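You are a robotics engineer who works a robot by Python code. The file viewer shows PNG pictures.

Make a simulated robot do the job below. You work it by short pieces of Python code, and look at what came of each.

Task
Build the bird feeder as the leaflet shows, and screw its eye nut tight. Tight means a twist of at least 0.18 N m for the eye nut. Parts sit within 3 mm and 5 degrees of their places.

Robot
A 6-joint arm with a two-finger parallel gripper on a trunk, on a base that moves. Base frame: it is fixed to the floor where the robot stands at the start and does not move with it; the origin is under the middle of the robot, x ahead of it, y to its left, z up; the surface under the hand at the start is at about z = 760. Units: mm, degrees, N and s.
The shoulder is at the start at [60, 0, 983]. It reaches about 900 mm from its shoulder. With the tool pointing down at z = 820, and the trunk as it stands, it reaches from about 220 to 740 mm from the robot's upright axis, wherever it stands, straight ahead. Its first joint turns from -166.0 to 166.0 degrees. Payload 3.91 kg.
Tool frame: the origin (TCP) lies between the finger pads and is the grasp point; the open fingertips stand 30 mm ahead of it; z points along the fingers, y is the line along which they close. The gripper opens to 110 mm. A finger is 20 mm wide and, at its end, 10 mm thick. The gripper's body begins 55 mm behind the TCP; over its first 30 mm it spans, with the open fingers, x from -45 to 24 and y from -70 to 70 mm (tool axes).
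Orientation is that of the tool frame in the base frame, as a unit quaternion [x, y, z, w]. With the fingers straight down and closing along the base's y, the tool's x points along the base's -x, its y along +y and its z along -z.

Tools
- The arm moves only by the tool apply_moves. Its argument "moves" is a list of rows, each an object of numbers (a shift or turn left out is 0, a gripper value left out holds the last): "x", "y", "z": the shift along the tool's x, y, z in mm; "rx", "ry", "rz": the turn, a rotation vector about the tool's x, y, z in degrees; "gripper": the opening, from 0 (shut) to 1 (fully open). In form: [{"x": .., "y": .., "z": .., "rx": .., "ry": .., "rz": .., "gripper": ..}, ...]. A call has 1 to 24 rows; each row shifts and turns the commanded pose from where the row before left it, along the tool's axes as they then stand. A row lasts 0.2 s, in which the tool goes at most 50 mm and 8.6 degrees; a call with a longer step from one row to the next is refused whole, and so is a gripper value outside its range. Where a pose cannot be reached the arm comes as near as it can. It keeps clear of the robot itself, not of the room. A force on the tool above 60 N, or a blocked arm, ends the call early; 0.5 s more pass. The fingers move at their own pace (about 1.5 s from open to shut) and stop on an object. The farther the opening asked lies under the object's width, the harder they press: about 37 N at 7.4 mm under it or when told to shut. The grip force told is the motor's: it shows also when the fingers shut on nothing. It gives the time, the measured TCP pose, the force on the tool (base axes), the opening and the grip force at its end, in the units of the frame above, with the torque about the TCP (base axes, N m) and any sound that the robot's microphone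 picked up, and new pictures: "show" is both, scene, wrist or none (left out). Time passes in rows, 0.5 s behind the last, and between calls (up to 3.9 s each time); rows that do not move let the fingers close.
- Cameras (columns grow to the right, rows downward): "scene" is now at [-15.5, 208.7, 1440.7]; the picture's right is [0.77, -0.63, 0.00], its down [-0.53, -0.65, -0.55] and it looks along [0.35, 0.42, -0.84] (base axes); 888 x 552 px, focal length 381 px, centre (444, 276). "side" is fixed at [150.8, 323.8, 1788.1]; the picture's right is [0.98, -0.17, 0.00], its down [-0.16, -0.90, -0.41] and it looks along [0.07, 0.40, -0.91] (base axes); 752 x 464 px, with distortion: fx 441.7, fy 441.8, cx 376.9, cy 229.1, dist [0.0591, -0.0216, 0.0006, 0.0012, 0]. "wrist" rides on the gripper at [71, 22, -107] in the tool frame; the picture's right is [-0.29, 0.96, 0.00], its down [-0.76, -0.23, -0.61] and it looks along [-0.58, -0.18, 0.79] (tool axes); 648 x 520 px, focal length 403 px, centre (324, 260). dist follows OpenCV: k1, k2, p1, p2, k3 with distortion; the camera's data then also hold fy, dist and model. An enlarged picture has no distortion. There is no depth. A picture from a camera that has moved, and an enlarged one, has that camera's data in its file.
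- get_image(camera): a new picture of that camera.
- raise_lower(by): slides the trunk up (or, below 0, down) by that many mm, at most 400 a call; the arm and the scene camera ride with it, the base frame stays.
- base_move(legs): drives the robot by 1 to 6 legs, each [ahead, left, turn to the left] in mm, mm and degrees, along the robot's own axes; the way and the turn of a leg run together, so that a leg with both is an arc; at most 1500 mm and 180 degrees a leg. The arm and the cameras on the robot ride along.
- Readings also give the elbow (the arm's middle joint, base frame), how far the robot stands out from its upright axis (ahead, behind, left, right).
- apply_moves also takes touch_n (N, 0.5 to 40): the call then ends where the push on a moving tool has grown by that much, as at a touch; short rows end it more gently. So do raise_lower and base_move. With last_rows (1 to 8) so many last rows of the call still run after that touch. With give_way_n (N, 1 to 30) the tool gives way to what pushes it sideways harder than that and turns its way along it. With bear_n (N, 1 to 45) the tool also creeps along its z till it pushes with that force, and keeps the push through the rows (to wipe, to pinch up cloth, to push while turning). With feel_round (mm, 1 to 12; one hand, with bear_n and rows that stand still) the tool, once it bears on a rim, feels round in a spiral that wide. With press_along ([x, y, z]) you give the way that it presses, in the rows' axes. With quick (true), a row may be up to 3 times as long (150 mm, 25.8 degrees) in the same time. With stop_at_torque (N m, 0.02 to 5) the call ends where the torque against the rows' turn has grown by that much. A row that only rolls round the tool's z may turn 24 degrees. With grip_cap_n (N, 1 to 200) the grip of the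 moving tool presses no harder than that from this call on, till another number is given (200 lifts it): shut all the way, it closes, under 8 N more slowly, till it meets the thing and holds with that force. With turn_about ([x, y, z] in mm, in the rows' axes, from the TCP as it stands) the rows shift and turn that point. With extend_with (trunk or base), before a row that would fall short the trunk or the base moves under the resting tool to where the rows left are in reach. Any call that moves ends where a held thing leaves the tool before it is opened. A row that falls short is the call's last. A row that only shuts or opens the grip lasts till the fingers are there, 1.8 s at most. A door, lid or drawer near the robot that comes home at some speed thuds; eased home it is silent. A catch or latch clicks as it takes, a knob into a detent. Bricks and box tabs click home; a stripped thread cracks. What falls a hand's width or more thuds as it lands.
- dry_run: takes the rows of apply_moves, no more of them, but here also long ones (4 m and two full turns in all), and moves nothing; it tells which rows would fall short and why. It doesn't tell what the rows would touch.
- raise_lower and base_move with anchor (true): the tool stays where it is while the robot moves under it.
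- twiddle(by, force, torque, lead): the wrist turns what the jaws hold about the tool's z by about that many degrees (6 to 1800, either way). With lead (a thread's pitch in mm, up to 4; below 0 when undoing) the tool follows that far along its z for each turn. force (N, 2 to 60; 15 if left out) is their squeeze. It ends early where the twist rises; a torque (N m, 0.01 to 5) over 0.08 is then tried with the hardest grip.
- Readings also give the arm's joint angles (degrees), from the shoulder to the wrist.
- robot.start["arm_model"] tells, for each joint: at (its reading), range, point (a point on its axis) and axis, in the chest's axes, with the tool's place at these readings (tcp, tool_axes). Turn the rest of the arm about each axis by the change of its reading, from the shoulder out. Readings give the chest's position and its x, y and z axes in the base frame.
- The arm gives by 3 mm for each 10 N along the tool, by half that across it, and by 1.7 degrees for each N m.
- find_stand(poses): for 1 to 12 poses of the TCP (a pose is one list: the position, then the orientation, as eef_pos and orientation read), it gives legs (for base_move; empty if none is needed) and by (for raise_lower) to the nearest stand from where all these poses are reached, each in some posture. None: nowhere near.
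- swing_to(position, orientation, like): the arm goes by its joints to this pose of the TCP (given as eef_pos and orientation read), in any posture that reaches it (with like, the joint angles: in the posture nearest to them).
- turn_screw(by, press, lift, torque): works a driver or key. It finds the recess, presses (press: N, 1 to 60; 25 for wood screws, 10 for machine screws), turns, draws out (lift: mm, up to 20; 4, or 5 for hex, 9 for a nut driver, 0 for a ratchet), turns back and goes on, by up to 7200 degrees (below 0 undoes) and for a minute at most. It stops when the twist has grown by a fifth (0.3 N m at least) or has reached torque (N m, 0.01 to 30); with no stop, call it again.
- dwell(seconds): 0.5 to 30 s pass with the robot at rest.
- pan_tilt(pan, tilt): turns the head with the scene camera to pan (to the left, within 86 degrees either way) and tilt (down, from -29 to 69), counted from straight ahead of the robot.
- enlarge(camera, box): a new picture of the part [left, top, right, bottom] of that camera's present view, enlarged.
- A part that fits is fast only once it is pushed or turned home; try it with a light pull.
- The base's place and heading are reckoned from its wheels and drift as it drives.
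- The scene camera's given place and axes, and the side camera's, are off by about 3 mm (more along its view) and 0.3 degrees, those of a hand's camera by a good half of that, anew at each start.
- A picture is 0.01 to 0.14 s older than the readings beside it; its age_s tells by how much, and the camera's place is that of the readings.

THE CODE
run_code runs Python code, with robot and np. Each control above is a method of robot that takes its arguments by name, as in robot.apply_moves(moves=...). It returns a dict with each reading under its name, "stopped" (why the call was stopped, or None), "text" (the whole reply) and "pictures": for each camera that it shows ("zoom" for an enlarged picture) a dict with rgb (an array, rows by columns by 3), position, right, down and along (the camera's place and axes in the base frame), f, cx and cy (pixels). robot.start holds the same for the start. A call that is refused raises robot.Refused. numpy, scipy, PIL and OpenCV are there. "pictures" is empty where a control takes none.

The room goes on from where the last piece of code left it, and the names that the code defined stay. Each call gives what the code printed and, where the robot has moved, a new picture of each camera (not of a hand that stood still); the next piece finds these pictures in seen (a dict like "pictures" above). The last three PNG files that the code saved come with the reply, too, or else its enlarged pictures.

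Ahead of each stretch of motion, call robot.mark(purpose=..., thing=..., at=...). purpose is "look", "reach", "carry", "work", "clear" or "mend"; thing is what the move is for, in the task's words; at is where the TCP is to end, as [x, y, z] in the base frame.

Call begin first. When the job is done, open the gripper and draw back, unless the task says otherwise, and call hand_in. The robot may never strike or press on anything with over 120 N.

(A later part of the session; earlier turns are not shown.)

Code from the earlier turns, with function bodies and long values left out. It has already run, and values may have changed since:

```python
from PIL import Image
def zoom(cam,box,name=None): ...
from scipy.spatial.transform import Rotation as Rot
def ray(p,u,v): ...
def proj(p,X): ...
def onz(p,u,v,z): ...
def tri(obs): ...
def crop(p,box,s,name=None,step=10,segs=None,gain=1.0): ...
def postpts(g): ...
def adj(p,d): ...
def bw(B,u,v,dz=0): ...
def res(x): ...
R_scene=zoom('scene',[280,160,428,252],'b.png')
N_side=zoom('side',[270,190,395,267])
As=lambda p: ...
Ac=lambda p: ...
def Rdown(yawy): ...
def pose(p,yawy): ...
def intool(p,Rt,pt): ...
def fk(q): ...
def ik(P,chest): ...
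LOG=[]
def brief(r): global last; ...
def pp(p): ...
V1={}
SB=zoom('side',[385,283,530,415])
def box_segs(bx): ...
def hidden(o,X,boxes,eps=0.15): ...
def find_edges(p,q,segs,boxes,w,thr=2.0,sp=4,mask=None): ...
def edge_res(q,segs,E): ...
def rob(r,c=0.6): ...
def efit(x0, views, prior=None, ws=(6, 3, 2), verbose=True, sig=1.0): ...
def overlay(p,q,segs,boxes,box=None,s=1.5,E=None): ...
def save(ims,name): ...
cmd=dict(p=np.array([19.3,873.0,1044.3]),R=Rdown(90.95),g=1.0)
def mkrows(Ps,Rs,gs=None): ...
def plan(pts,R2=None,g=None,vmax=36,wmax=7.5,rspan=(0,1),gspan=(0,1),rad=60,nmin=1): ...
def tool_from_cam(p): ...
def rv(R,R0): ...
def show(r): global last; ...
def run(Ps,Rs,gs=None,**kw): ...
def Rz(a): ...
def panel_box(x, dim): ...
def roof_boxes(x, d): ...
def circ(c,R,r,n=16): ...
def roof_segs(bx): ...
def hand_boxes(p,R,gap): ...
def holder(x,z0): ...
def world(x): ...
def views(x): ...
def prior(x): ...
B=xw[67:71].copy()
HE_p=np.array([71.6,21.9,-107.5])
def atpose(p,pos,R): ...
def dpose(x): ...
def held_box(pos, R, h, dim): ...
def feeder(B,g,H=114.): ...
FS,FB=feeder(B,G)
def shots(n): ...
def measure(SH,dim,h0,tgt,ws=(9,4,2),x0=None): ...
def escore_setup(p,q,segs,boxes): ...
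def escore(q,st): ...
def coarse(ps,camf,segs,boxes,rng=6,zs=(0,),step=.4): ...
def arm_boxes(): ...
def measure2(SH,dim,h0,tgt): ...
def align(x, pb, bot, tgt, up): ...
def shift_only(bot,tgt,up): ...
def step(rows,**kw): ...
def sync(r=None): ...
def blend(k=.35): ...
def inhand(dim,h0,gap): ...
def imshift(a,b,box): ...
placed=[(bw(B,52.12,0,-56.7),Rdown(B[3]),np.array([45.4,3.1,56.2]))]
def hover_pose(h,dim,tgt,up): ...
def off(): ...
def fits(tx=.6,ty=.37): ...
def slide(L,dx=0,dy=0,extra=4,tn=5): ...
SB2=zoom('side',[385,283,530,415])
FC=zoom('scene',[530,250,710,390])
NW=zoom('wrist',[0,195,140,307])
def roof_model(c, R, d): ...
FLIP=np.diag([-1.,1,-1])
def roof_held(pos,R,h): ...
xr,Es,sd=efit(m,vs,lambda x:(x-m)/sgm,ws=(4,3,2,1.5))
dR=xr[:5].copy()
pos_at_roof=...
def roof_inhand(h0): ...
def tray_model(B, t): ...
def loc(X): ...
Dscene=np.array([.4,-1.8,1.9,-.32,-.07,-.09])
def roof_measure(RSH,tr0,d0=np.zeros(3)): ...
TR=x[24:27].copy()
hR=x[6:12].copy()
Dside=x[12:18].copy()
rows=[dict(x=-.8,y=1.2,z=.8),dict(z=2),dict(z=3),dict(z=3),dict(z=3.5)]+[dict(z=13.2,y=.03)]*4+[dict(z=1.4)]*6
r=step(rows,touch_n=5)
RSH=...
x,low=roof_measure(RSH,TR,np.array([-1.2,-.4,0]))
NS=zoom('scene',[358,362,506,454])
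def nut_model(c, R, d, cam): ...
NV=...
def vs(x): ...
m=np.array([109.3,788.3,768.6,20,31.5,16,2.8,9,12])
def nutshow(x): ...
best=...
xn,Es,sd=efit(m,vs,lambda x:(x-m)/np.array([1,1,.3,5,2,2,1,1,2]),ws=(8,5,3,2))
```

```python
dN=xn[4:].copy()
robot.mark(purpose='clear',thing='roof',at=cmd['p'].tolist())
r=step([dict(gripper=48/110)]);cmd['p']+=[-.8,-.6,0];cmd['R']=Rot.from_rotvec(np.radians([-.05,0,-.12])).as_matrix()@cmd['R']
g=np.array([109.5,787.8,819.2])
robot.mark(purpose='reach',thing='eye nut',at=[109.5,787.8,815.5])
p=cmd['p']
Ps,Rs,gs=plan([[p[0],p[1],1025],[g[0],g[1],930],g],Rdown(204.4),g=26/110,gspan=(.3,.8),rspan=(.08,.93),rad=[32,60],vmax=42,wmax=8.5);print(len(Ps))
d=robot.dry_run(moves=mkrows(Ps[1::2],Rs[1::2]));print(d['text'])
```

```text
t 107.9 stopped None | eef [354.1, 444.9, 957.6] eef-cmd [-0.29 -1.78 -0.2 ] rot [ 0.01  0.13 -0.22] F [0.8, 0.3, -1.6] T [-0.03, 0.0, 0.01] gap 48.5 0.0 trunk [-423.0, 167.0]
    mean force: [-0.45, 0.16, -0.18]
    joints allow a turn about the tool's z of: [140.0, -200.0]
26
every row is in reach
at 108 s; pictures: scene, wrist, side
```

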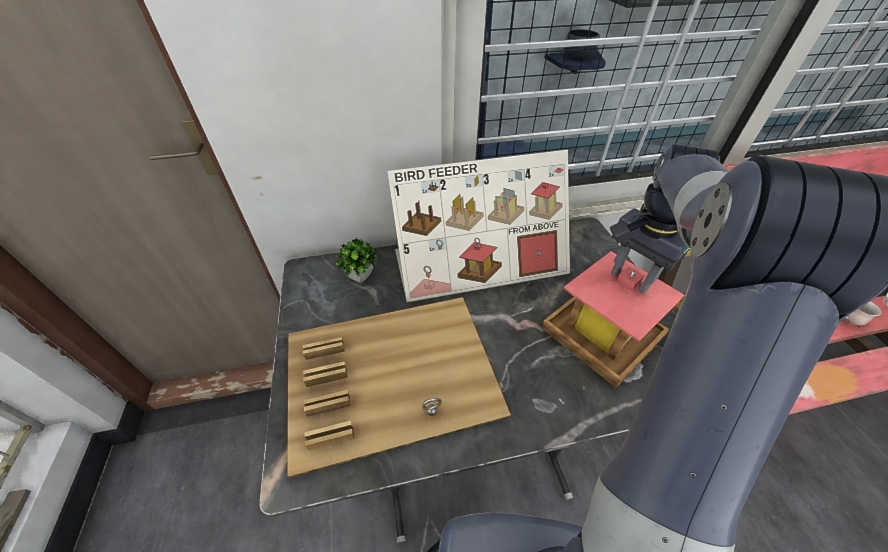

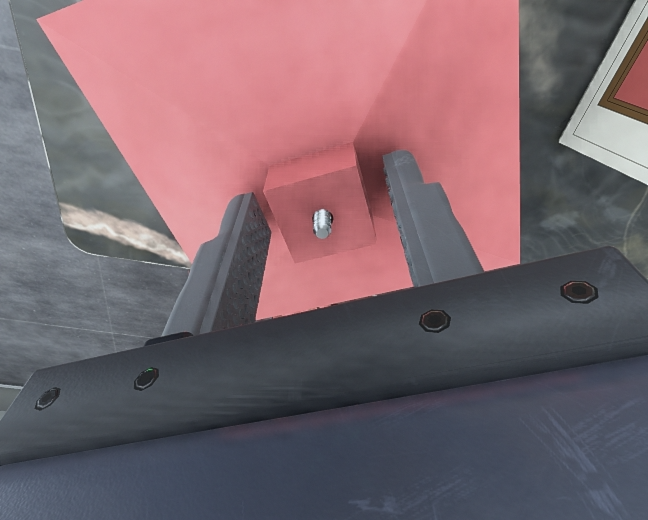

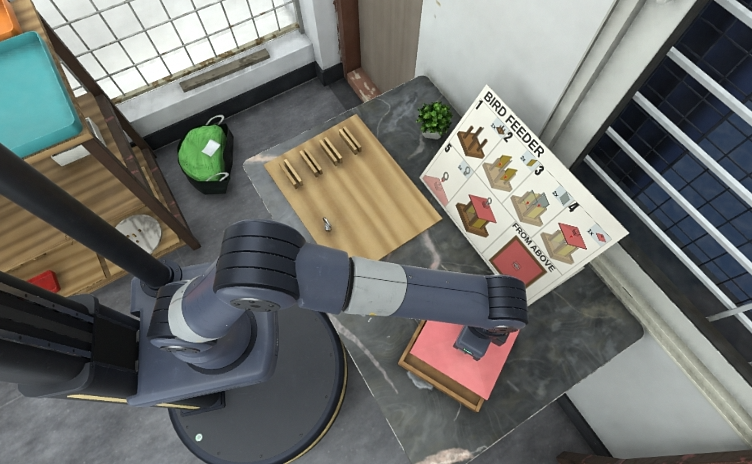

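```python
Ps,_,gs=plan([[p[0],p[1],1025],[g[0],g[1],930],g],None,g=26/110,gspan=(.3,.8),rad=[32,60],vmax=42,nmin=24)
w=Rot.from_matrix(cmd['R'].T@Rdown(204.4)).as_rotvec();fr=np.clip((np.arange(24)-2)/19,0,1);Rs=[cmd['R']@Rot.from_rotvec(w*f).as_matrix() for f in fr]
print(np.degrees(w),Ps[[2,3,4,19,20,21,22],2],len(Ps))
r=run(Ps,Rs,gs);blend(.25);print(r['joint angles'])
def nut_held(pos,R,h): return pos+R@np.array(h[:3]),R@Rot.from_rotvec(np.radians(h[3:6])).as_matrix()@FLIP@Rz(90)
def nut_inhand(h0,gap,rng=4):
    ps=[zoom('wrist',[245,120,405,248])];pos,R=cmd['p'],cmd['R'];h0=np.array(h0,float)
    hb=[(pos+R@np.array([0,s*(gap/2+5.5),0]),R,np.array([10.8,6.2,30.8])) for s in(-1,1)]
    def vs(h): return [(p,atpose(p,pos,R),nut_model(*nut_held(pos,R,h),dN,pos+R@HE_p),hb) for p in ps]
    v=vs(h0);m=h0+np.r_[coarse(ps,lambda p,d:atpose(p,pos-R@d,R),v[0][2],v[0][3],rng=rng,zs=np.arange(-3,3.1,1),step=.3),0,0,0]
    h,_,sd=efit(m,vs,lambda h:(h-m)/np.array([2,2,2,.3,.3,.5]),ws=(8,4,3));print('nut in hand',h,sd);save([overlay(*vs(h)[0],s=1.5)],'a.png');return h
hN=nut_inhand([0,0,50,0,0,0],26)
```

```text
[  -0.21   -0.26 -155.26] [ 993.26 1014.99 1017.07  878.41  854.66  836.87  825.05] 24
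t 113.2 stopped None | eef [110.0, 789.6, 818.4] eef-cmd [ 0.5  1.8 -0.8] rot [-0.1   0.06  0.1 ] F [0.1, -0.2, -0.2] T [0.05, -0.03, 0.01] gap 25.7 0.0 trunk [-423.0, 167.0]
    joints allow a turn about the tool's z of: [240.0, -100.0]
[-39.9, 31.8, 0.0, 110.5, 0.1, 37.7, -73.7]
[(358, 0.48)]
nut in hand [ 2.1  -1.26 49.89  0.26 -0.25  0.16] [0.09 0.03 0.22 0.04 0.08 0.05]
at 113 s; pictures: scene, wrist, side, a.png
```

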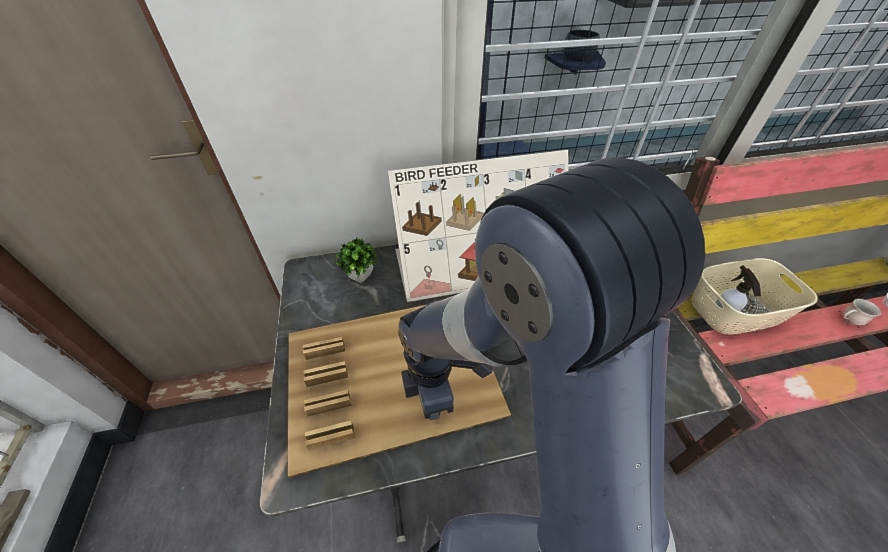

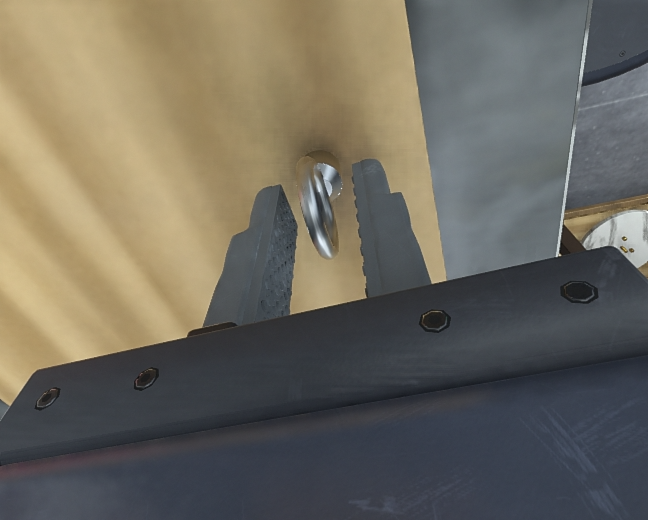

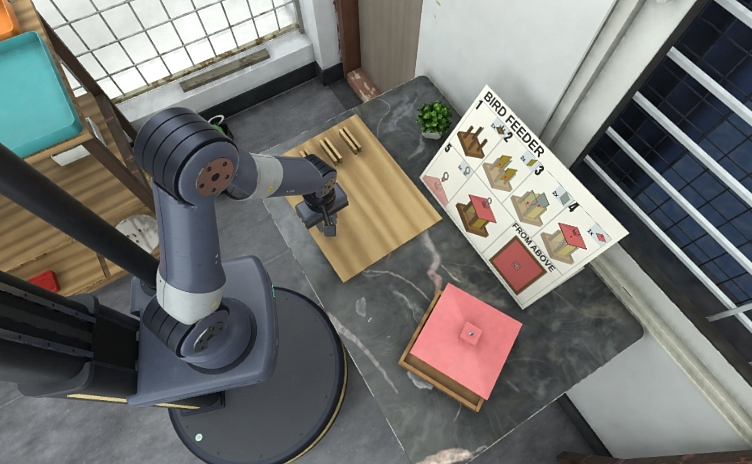

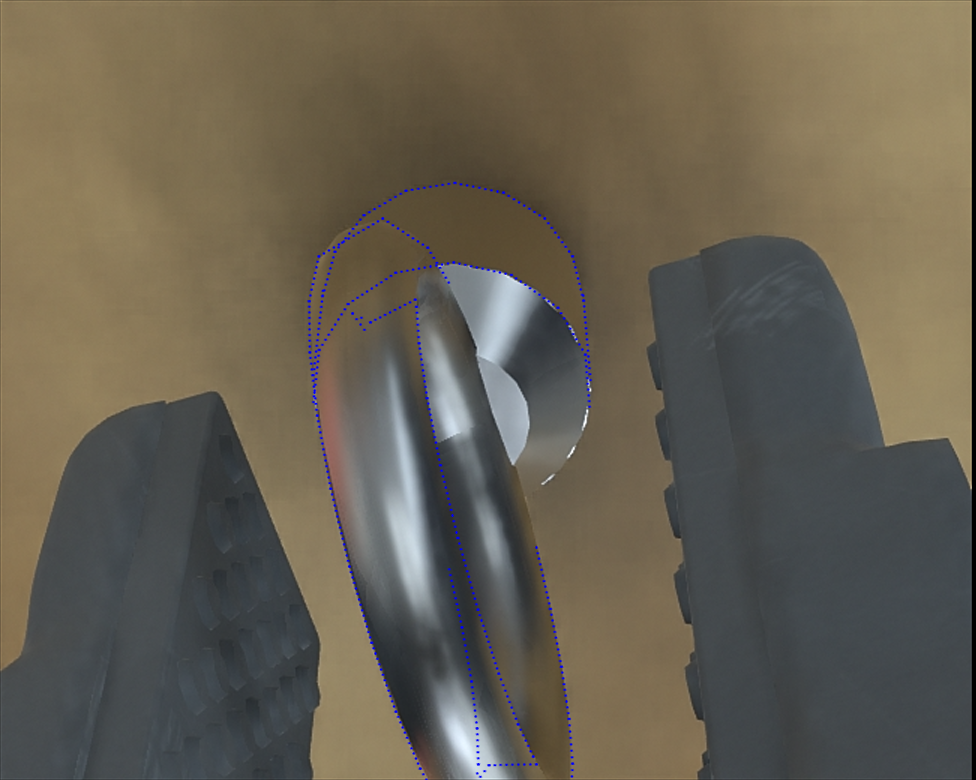

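```python
SBR=zoom('side',[385,275,540,415])
r=step([dict(x=1.7,y=-1.0,z=.8,gripper=14/110),dict(gripper=0)]);blend(.2)
hN=nut_inhand([.4,-.2,49.2,0,0,0],5,rng=1.5)
a=zoom('wrist',[265,120,373,207],'b.png');Image.fromarray(SBR['rgb']).save('c.png')
```

```text
t 114.5 stopped None | eef [110.9, 786.1, 818.6] eef-cmd [-0.34 -1.02  0.4 ] rot [ 0.02 -0.02  0.07] F [-0.7, 1.3, 0.7] T [0.06, 0.04, 0.02] gap 5.4 37.1 trunk [-423.0, 167.0]
    joints allow a turn about the tool's z of: [240.0, -100.0]
[(147, 0.39)]
nut in hand [ 0.52 -0.12 49.53  0.26 -0.46  0.04] [0.17 0.06 0.42 0.07 0.09 0.19]
at 115 s; pictures: scene, wrist, side, a.png, b.png, c.png
```

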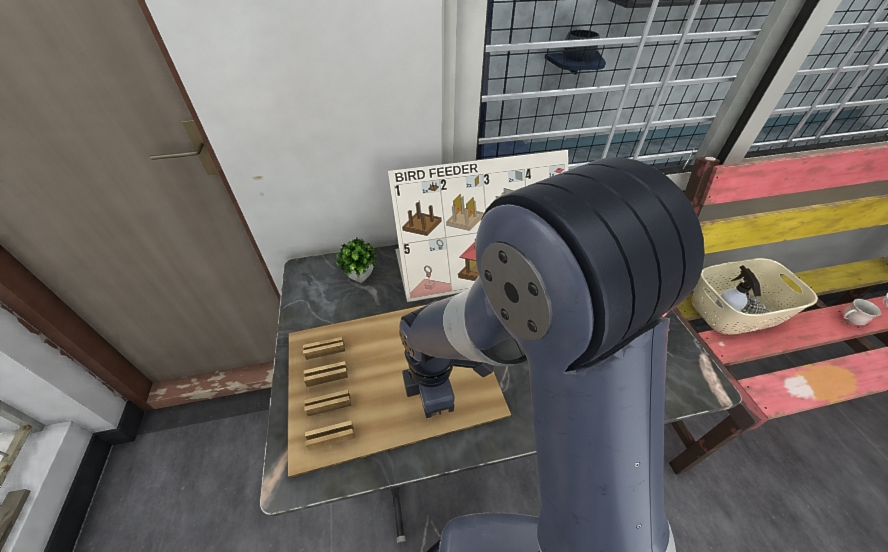

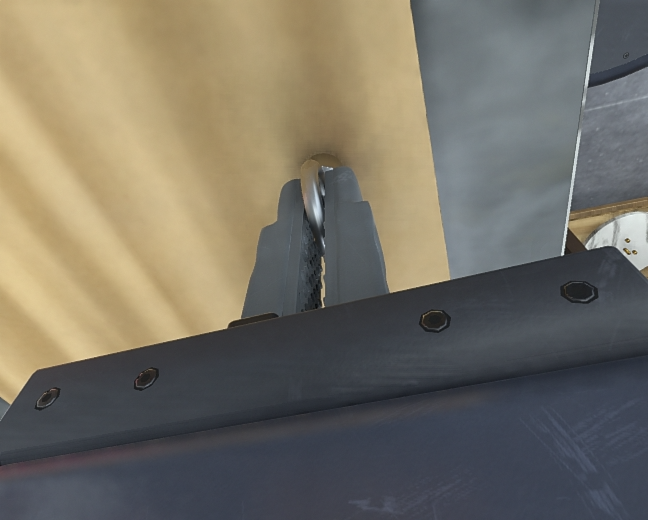

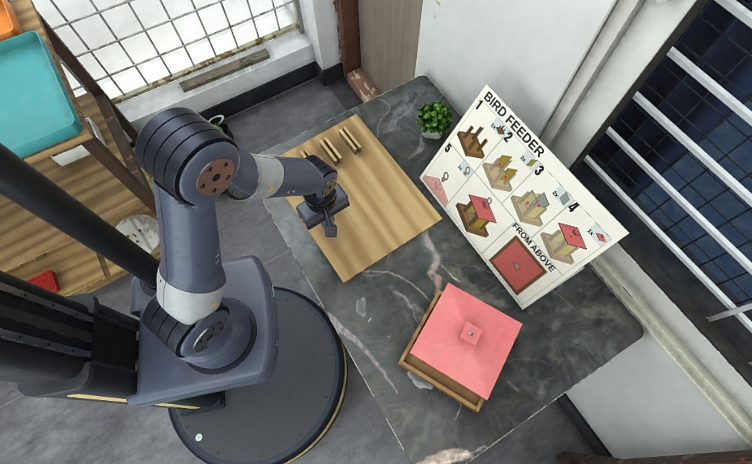

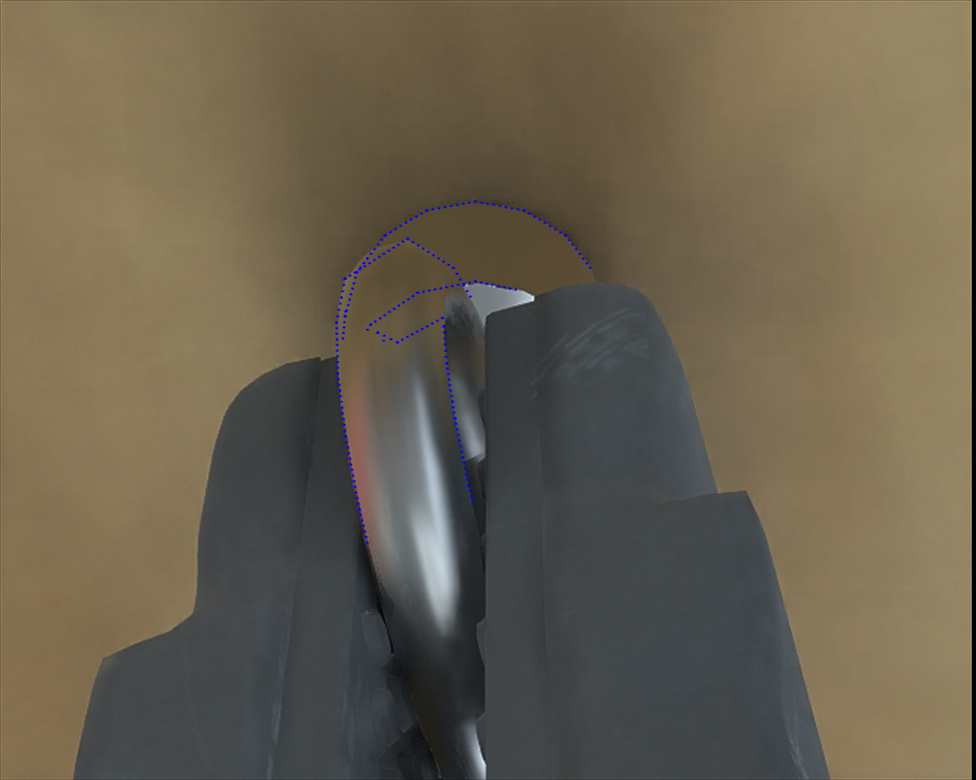

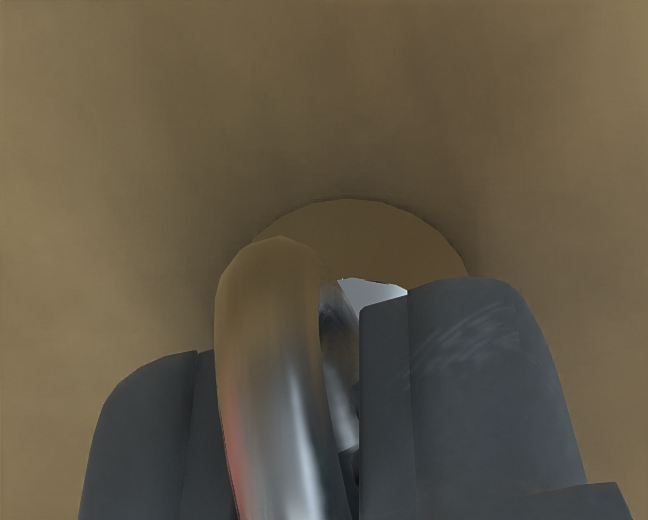

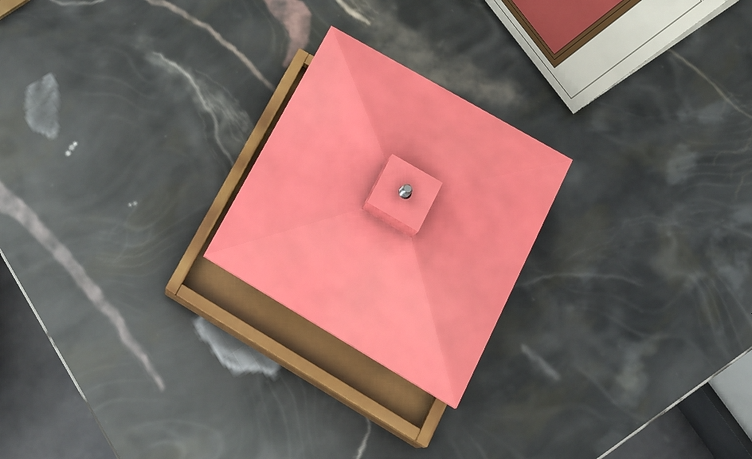

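```python
RT=Rdown(B[3]+275)
T=np.array([B[0]+.3,B[1]+.3,954.3+4.2])-RT@hN[:3]
robot.mark(purpose='carry',thing='eye nut',at=(T-[0,0,5]).tolist())
p=cmd['p'];Ps,Rs,gs=plan([[p[0],p[1],930],[270,562,1040],[T[0],T[1],1040],T],RT,rspan=(.15,.8),rad=[60,80,28],vmax=34);print(len(Ps))
r=run(Ps,Rs);print(r['joint angles'])
NSH=[('scene',zoom('scene',[556,232,704,324],'a.png')),('side',zoom('side',[385,275,540,415])),('wrist',zoom('wrist',[245,90,405,218],'b.png')),('wrist',zoom('wrist',[60,0,360,240])),('wrist',zoom('wrist',[300,0,608,247]))]
```

```text
20
t 119.5 stopped None | eef [352.6, 447.0, 1008.5] eef-cmd [0.8  0.03 0.47] rot [-0.11  0.04 -0.34] F [-0.1, -0.8, -0.2] T [0.02, -0.01, 0.02] gap 5.4 36.7 trunk [-423.0, 167.0]
    joints allow a turn about the tool's z of: [320.0, -10.0]
[13.5, 36.1, 0.0, 62.8, -0.2, 81.1, -156.3]
at 120 s; pictures: scene, wrist, side, a.png, b.png
```

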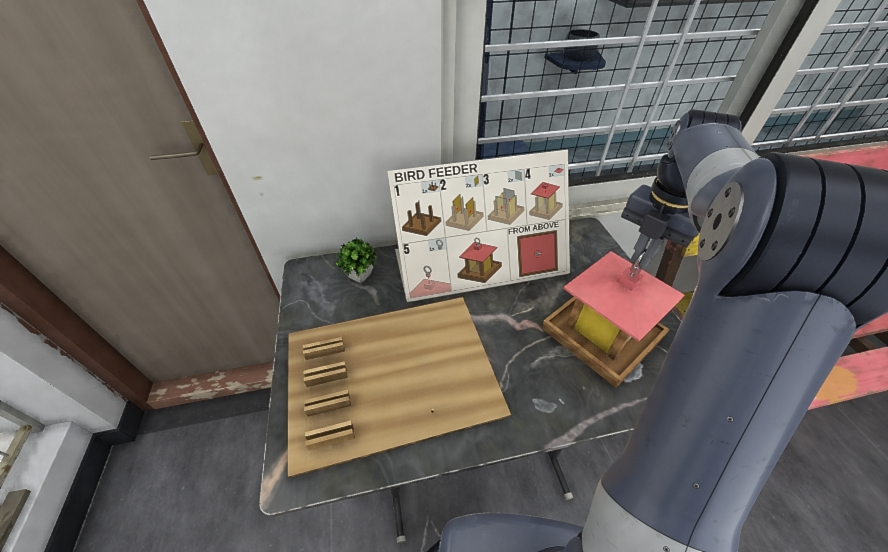

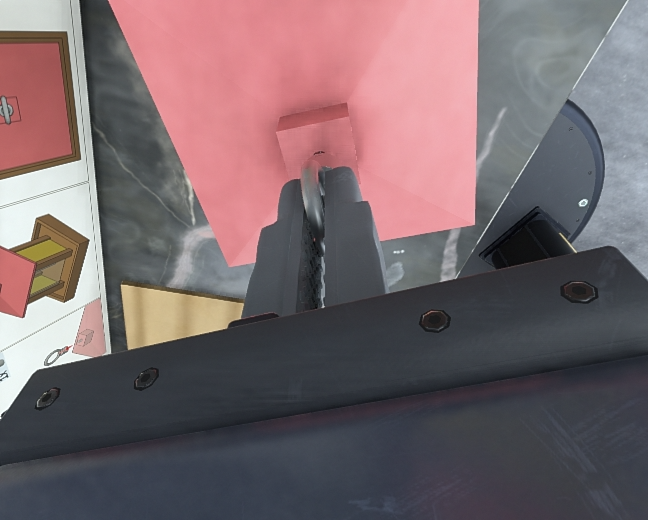

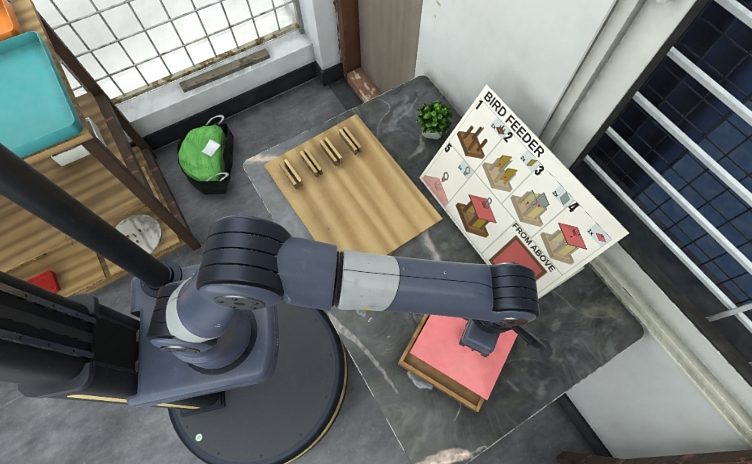

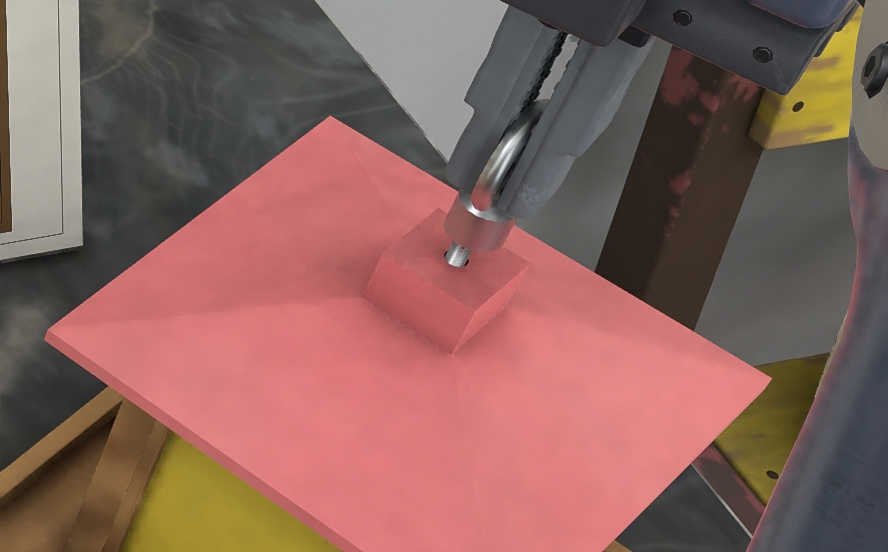

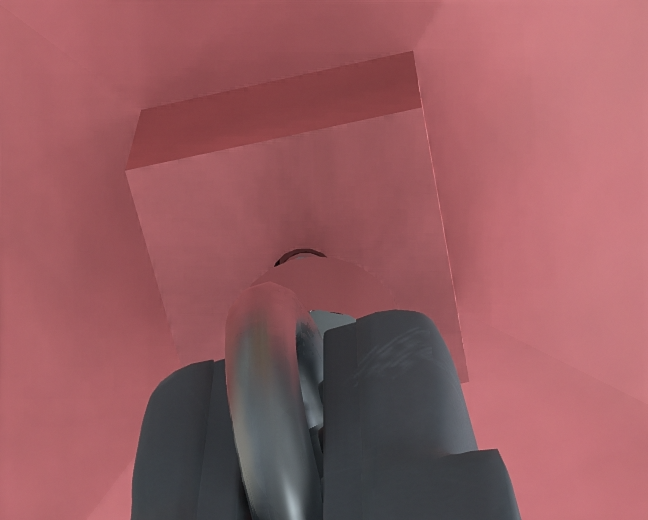

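```python
def rod_model(c,cam,z0,z1,r=3.0,rt=2.1):
    v=cam-c;a0=np.arctan2(v[1],v[0]);S=[tuple(np.array([c[0]+r*np.cos(a),c[1]+r*np.sin(a),z]) for z in(z0,z1-1.5)) for a in(a0-np.pi/2,a0+np.pi/2)]
    return S+circ(np.array([c[0],c[1],z1]),np.eye(3),rt*1.04,8)
# rod against the roof, at seating (hand + head camera) and after letting go (side camera)
cR,RR=roof_held(*( (np.array(LOG[-6]['cmd']['p']),LOG[-6]['cmd']['R']) ),hR)
w=atpose(RSH[3][1],np.zeros(3),np.eye(3))
for hgt in(9.5,10,10.4): print(hgt,onz(w,300,306.3,hR[2]-hgt)-hR[:3])
rod=np.array([B[0],B[1],954.3]);cR0=rod+Rdown(B[3]+90)@np.array([-.46,.14,10.4])
def vs(x):
    S,Bx=roof_model(np.r_[x[:2],cR0[2]],Rz(x[2]),dR);q=adj(SBR,Dside);return [(SBR,q,S[:-12],Bx)]
xx,_,_=efit([cR0[0],cR0[1],B[3]-.19],vs,ws=(3,2));print('roof now',Rdown(B[3]+90).T@(np.r_[xx[:2],0]-rod),xx[2]-B[3])
cR=np.r_[xx[:2],cR0[2]];RR=Rz(xx[2]);RSg,RBx=roof_model(cR,RR,dR);RSg=RSg[:-12]
def nut_measure(NSH,h0,gap=5.4,d0=None,hs=(1,.5,1,.3,.3,.3)):
    ab=arm_boxes();wp=[p for c,p in NSH if c=='wrist']
    d=coarse(wp,lambda p,d:atpose(p,cmd['p']+d,cmd['R']),RSg,RBx+hand_boxes(cmd['p'],cmd['R'],gap),rng=4,zs=(-3,-1.5,0,1.5,3))
    def vs(x):
        pos,R=dpose(x[:6]);fb=[(pos+R@np.array([0,s*(gap/2+5.5),0]),R,np.array([10.8,6.2,30.8])) for s in(-1,1)]+hand_boxes(pos,R,gap)[2:];o=[]
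        c,Rn=nut_held(pos,R,x[6:12]);nb=[(c+Rn[:,2]*8,Rn,np.array([9.5,9.5,8])),(c+Rn[:,2]*32,Rn,np.array([3.5,19.5,19.5]))]
        for cn,p in NSH:
            q=atpose(p,pos,R) if cn=='wrist' else adj(p,x[12:18]) if cn=='scene' else None
            if q is None: continue
            o.append((p,q,RSg,RBx+fb+nb+(ab if cn=='scene' else [])))
            if cn=='scene' or p is wp[0]: o.append((p,q,nut_model(c,Rn,dN,q['position']),fb))
        return o
    m=np.r_[d,0,0,0,h0,Dscene];sgm=np.r_[[1.5]*3,[.3]*3,hs,[1]*3,[.1]*3]
    x,Es,sd=efit(m,vs,lambda x:(x-m)/sgm,ws=(7,4,2.5,2),sig=.7)
    pos,R=dpose(x[:6]);c,Rn=nut_held(pos,R,x[6:12]);Rc=cmd['R']
    print('tool-cmd',x[:6],'held',x[6:12],'cam',x[12:]);print('nut bottom off rod top (tool axes)',Rc.T@(c-rod),'nut axis',np.degrees(Rn[:2,2]),'tool axis off',Rc.T@(pos+R@[0,0,20]-rod),'tilt',np.degrees(R[:2,2]))
    v=vs(x);u=proj(v[0][1],rod+[0,0,15])[0].astype(int).tolist()
    save([overlay(v[0][0],v[0][1],v[0][2]+v[1][2]+rod_model(rod,v[0][1]['position'],944,954.3),v[1][3]+RBx,box=(u[0]-120,u[1]-130,u[0]+120,u[1]+130),s=2.9),overlay(v[2][0],v[2][1],v[2][2]+v[3][2],v[3][3]+RBx,s=1.4)],'a.png')
    return x,c
x,cn=nut_measure(NSH,hN)
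```

```text
9.5 [ 0.14 -0.19 -9.5 ]
10 [  0.46  -0.09 -10.  ]
10.4 [  0.72  -0.01 -10.4 ]
[(420, 0.11)]
roof now [ -0.4    0.09 954.3 ] -0.18831028499047875
[(285, 0.1), (70, 0.21), (192, 0.12), (106, 0.39), (152, 0.08), (130, 0.16)]
tool-cmd [-1.3  -0.9  -0.33 -0.22 -0.05 -0.29] held [ 0.27 -0.18 50.29  0.1  -0.34  0.11] cam [ 0.46 -2.07  1.88 -0.3  -0.06 -0.08]
nut bottom off rod top (tool axes) [-0.56  1.14 -3.12] nut axis [ 0.16 -0.05] tool axis off [ -0.92   1.25 -33.4 ] tilt [ 0.05 -0.22]
at 120 s; pictures: a.png
```

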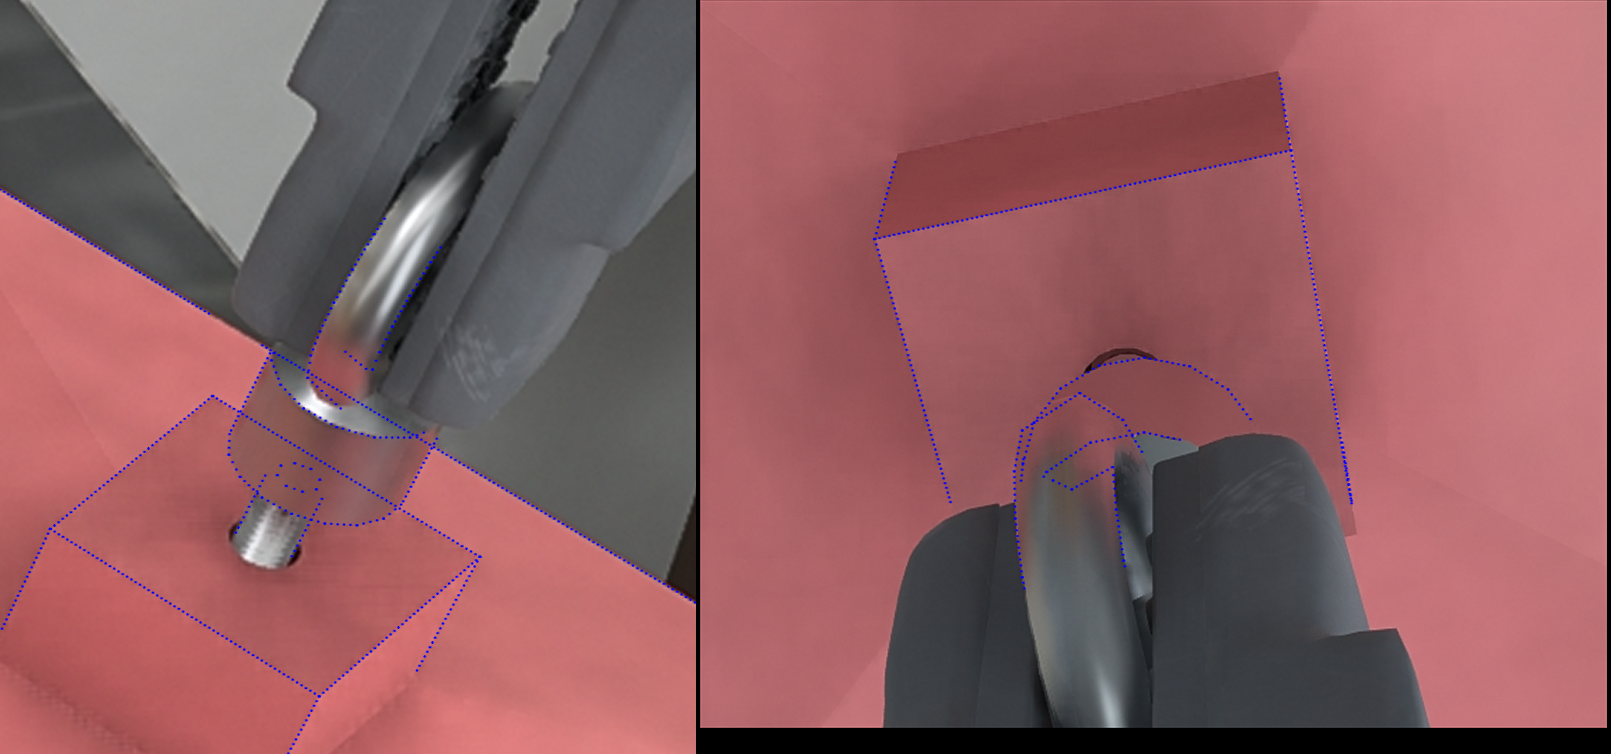

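```python
rod[2]=953.9;hN=x[6:12].copy()
def nshots(): return [('scene',zoom('scene',[556,232,704,324])),('wrist',zoom('wrist',[245,90,405,218])),('wrist',zoom('wrist',[60,0,400,273])),('wrist',zoom('wrist',[280,0,620,273]))]
r=step([dict(x=.52,y=-1.05,z=1.5)])
x,cn=nut_measure(nshots(),hN)
if np.hypot(*(cn-rod)[:2])<.6:
    r=step([dict(z=0)]*6,bear_n=4);cmd['p'][2]=r['eef_pos'][2]-.5
    x,cn=nut_measure(nshots(),hN)
```

```text
t 120.0 stopped None | eef [352.4, 447.7, 1006.4] eef-cmd [-0.44  0.18 -0.13] rot [-0.11  0.04 -0.34] F [0.1, 0.1, 0.6] T [0.01, -0.02, 0.03] gap 5.4 36.7 trunk [-423.0, 167.0]
    joints allow a turn about the tool's z of: [320.0, -10.0]
[(283, 0.11), (68, 0.18), (181, 0.08), (98, 0.45), (150, 0.07), (141, 0.11)]
tool-cmd [-1.44 -0.84 -0.1  -0.23 -0.07 -0.29] held [ 0.26 -0.22 50.29  0.19 -0.36  0.02] cam [ 0.57 -1.97  1.8  -0.31 -0.06 -0.08]
nut bottom off rod top (tool axes) [-0.18  0.08 -2.25] nut axis [ 0.1  -0.13] tool axis off [ -0.55   0.23 -32.54] tilt [ 0.07 -0.23]
t 121.5 stopped None | eef [352.0, 447.6, 998.7] eef-cmd [-0.84  0.08 -7.83] rot [-0.14 -0.07  0.24] F [0.4, -0.8, 4.1] T [0.01, 0.03, -0.03] gap 5.4 36.0 trunk [-423.0, 167.0]
    mean force: [-0.08, -0.38, -0.02]
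    joints allow a turn about the tool's z of: [320.0, -10.0]
[(282, 0.09), (68, 0.16), (165, 0.09), (112, 0.41), (140, 0.07), (133, 0.12)]
tool-cmd [-1.28 -0.85  0.8  -0.22 -0.16 -0.26] held [ 0.28 -0.2  50.32  0.14 -0.37  0.02] cam [ 0.71 -2.14  1.79 -0.3  -0.06 -0.07]
nut bottom off rod top (tool axes) [ 0.03 -0.05  5.22] nut axis [ 0.06 -0.12] tool axis off [ -0.39   0.11 -25.1 ] tilt [ 0.16 -0.22]
at 121 s; pictures: scene, wrist, side, a.png
```

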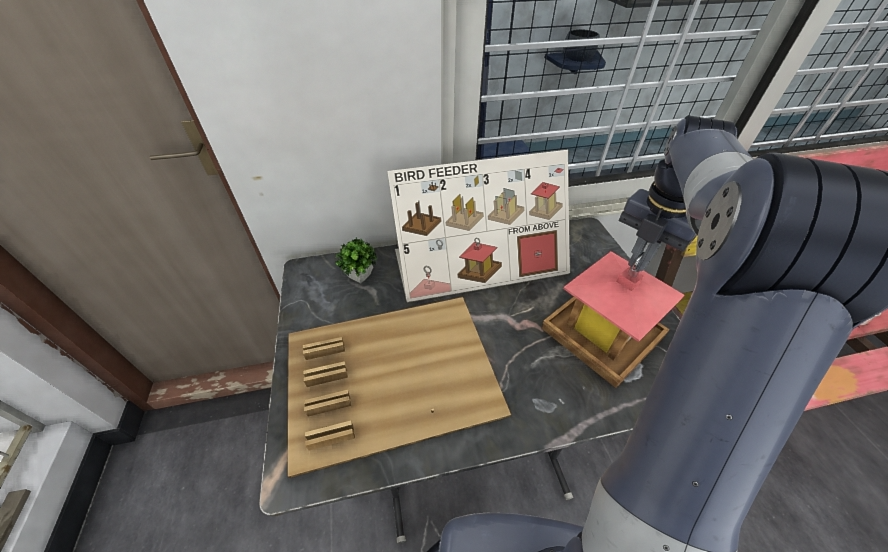

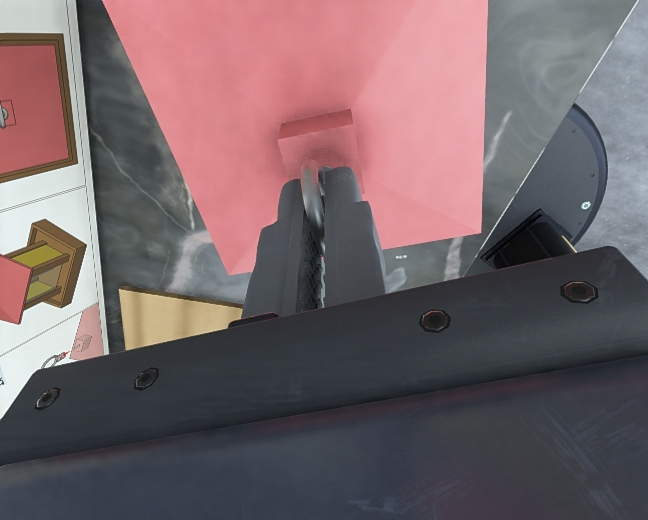

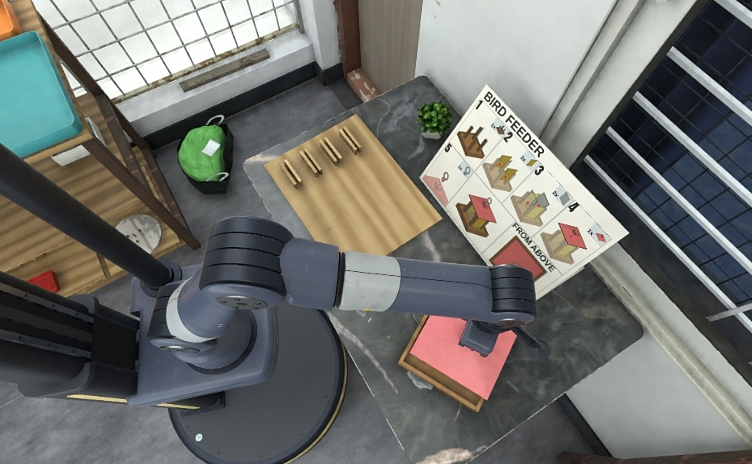

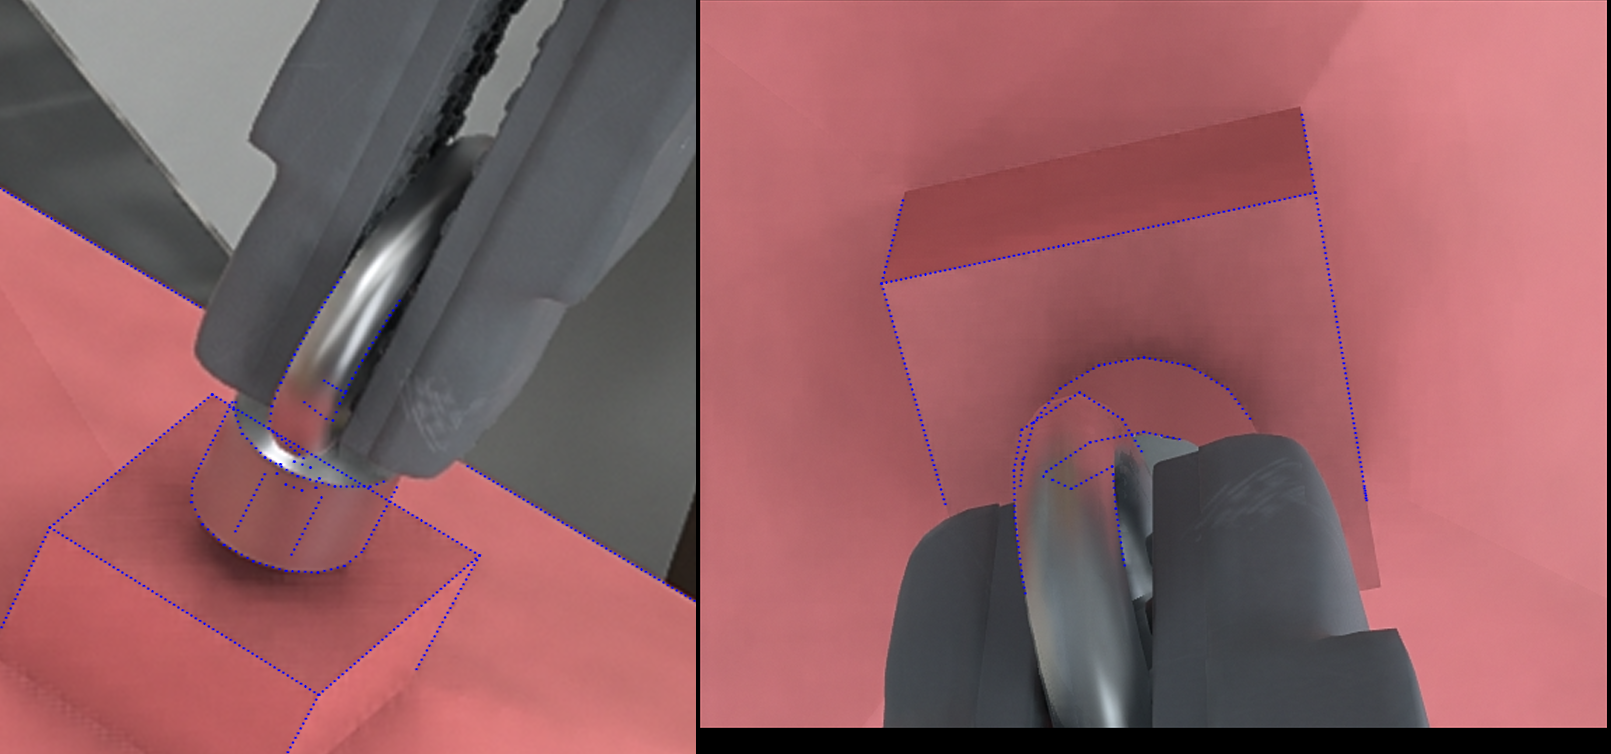

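```python
robot.mark(purpose='work',thing='eye nut',at=(cmd['p']-[0,0,4.5]).tolist())
r=step([dict(rz=10)]+[dict(rz=20)]*14+[dict(rz=10)],bear_n=3,stop_at_torque=.15);cmd['p'][2]=r['eef_pos'][2];print(r['joint angles'])
if r['stopped']: cmd['R']=Rot.from_quat(r['orientation']).as_matrix()
x,cn=nut_measure(nshots(),hN)
```

```text
t 125.1 stopped None | eef [352.0, 447.3, 999.2] eef-cmd [-0.84 -0.22  1.  ] rot [-0.09 -0.14  0.23] F [0.2, -1.5, 2.2] T [-0.03, -0.03, 0.04] gap 5.4 36.8 trunk [-423.0, 167.0]
    joints allow a turn about the tool's z of: [20.0, -310.0]
[13.6, 36.6, 0.0, 63.7, 0.0, 79.6, 143.1]
[(269, 0.1), (71, 0.2), (187, 0.11), (123, 0.35), (159, 0.09), (144, 0.09)]
tool-cmd [-1.19 -1.37 -1.09  0.07 -0.2   1.16] held [ 0.3  -0.17 50.3   0.13 -0.45 -0.15] cam [ 0.7  -2.12  1.76 -0.31 -0.06 -0.08]
nut bottom off rod top (tool axes) [ 0.04 -0.02  6.09] nut axis [ 0.26 -0.  ] tool axis off [ -0.37   0.15 -24.22] tilt [0.2  0.08]
at 125 s; pictures: scene, wrist, side, a.png
```

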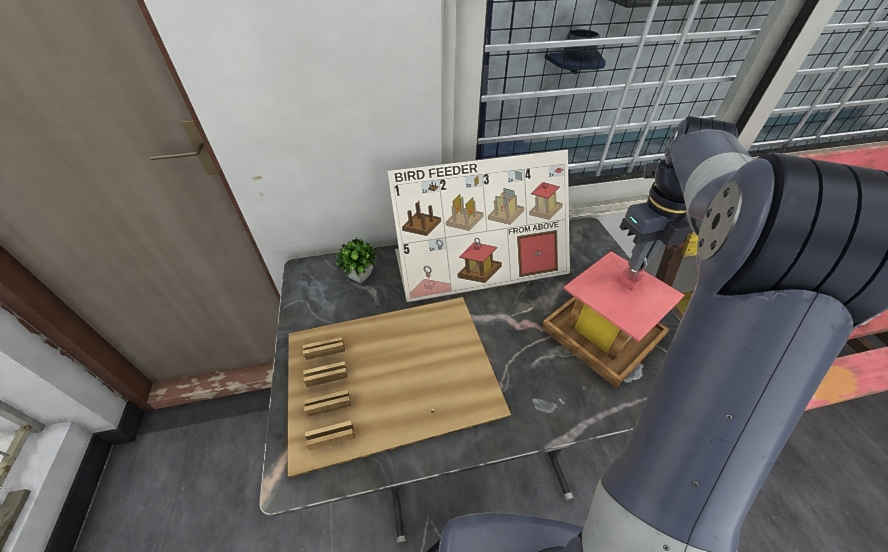

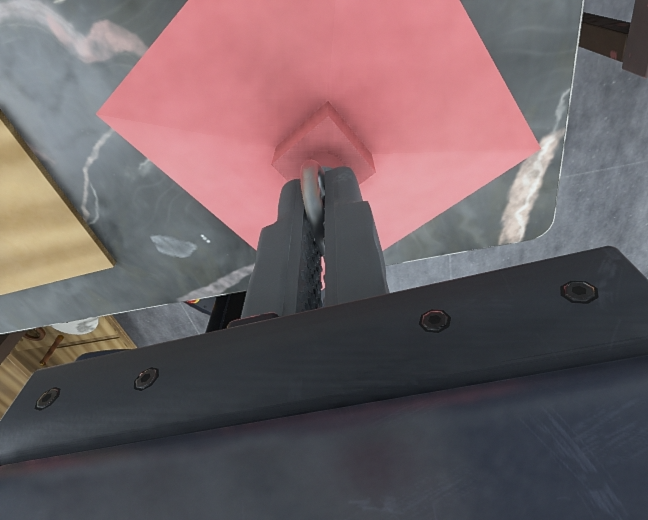

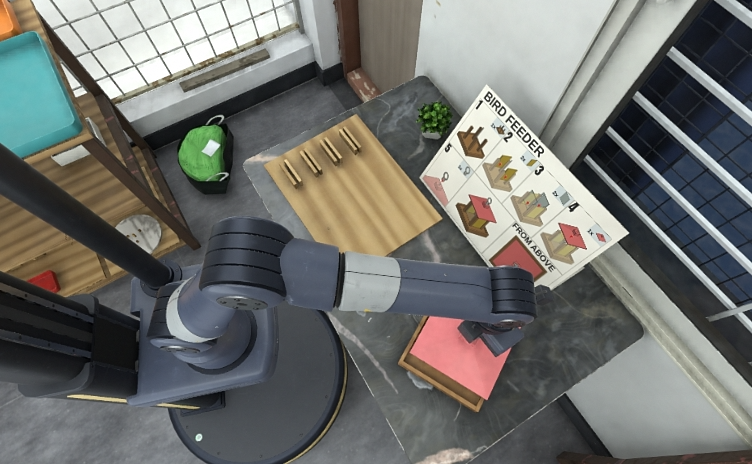

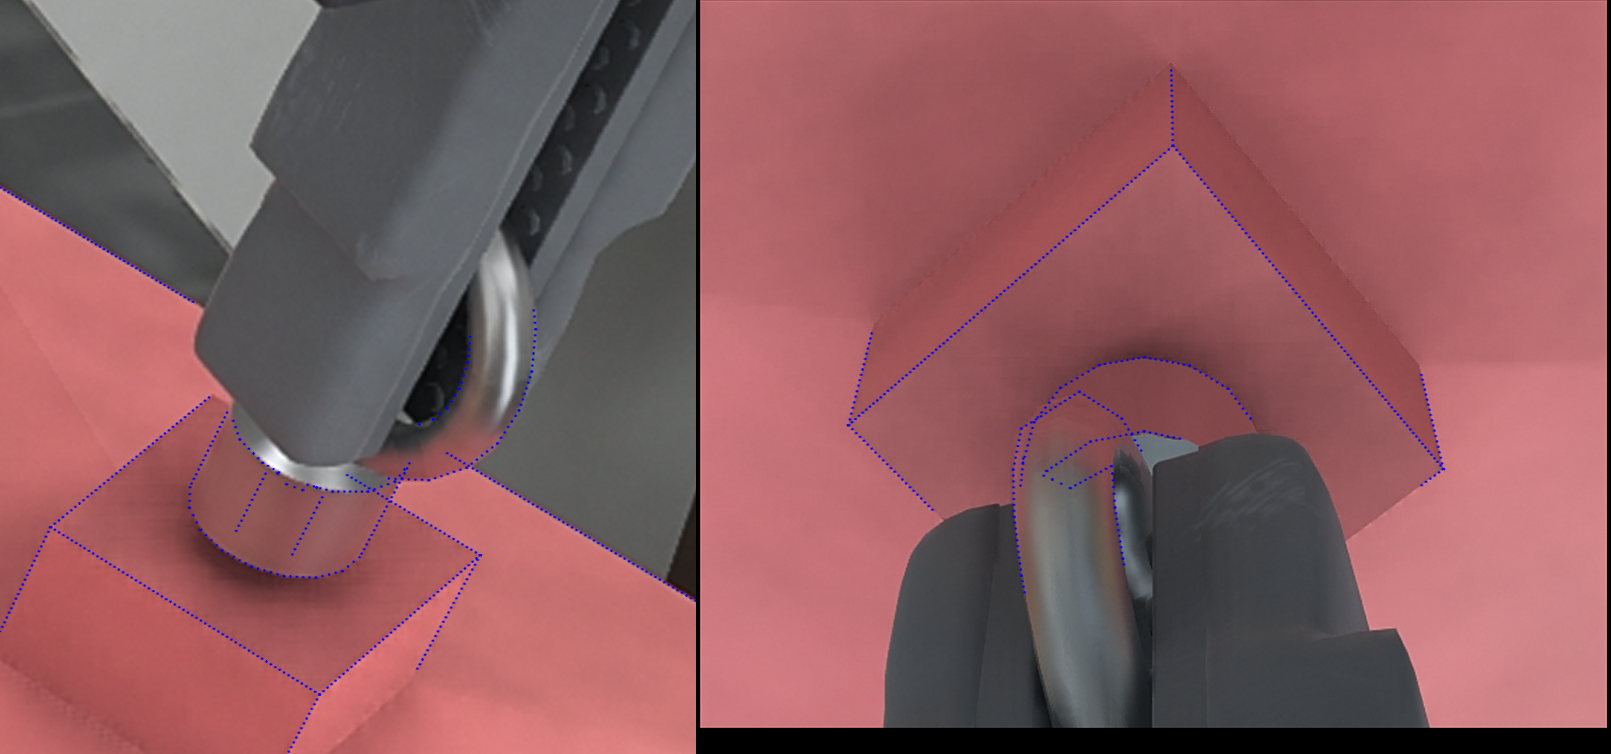

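```python
HALF=[14,22,24,24,24,24,22,16,10]
def regrip(): return step([dict(gripper=48/110)]+[dict(rz=-a) for a in HALF]+[dict(gripper=0)])
def stroke(**kw):
    r=step([dict(rz=a) for a in HALF],stop_at_torque=.15)
    if r['stopped']: cmd['R']=Rot.from_quat(r['orientation']).as_matrix()
    return r
r=regrip();assert not r['stopped'] and 4<r['finger_gap']<7
r=stroke()
x,cn=nut_measure(nshots(),hN)
```

```text
t 129.0 stopped None | eef [353.4, 446.8, 998.0] eef-cmd [ 0.56 -0.72 -1.2 ] rot [ 0.02 -0.11  0.23] F [0.7, -2.2, 0.1] T [-0.04, -0.01, 0.01] gap 5.4 37.0 trunk [-423.0, 167.0]
    joints allow a turn about the tool's z of: [200.0, -130.0]
t 131.7 stopped None | eef [353.2, 447.1, 997.1] eef-cmd [ 0.36 -0.42 -2.1 ] rot [-0.   -0.    0.23] F [-0.8, 0.2, -2.2] T [0.02, -0.14, -0.02] gap 5.4 37.1 trunk [-423.0, 167.0]
    joints allow a turn about the tool's z of: [20.0, -310.0]
[(270, 0.09), (60, 0.53), (179, 0.12), (88, 0.39), (160, 0.09), (140, 0.09)]
tool-cmd [-0.46 -1.09 -2.82  0.07 -0.06  0.22] held [ 0.08 -0.3  49.23  0.3   0.23 -0.01] cam [ 0.81 -1.96  1.56 -0.33 -0.06 -0.07]
nut bottom off rod top (tool axes) [ 0.49 -0.15  6.75] nut axis [-0.15 -0.44] tool axis off [  0.37   0.17 -22.48] tilt [0.06 0.07]
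at 132 s; pictures: scene, wrist, side, a.png
```

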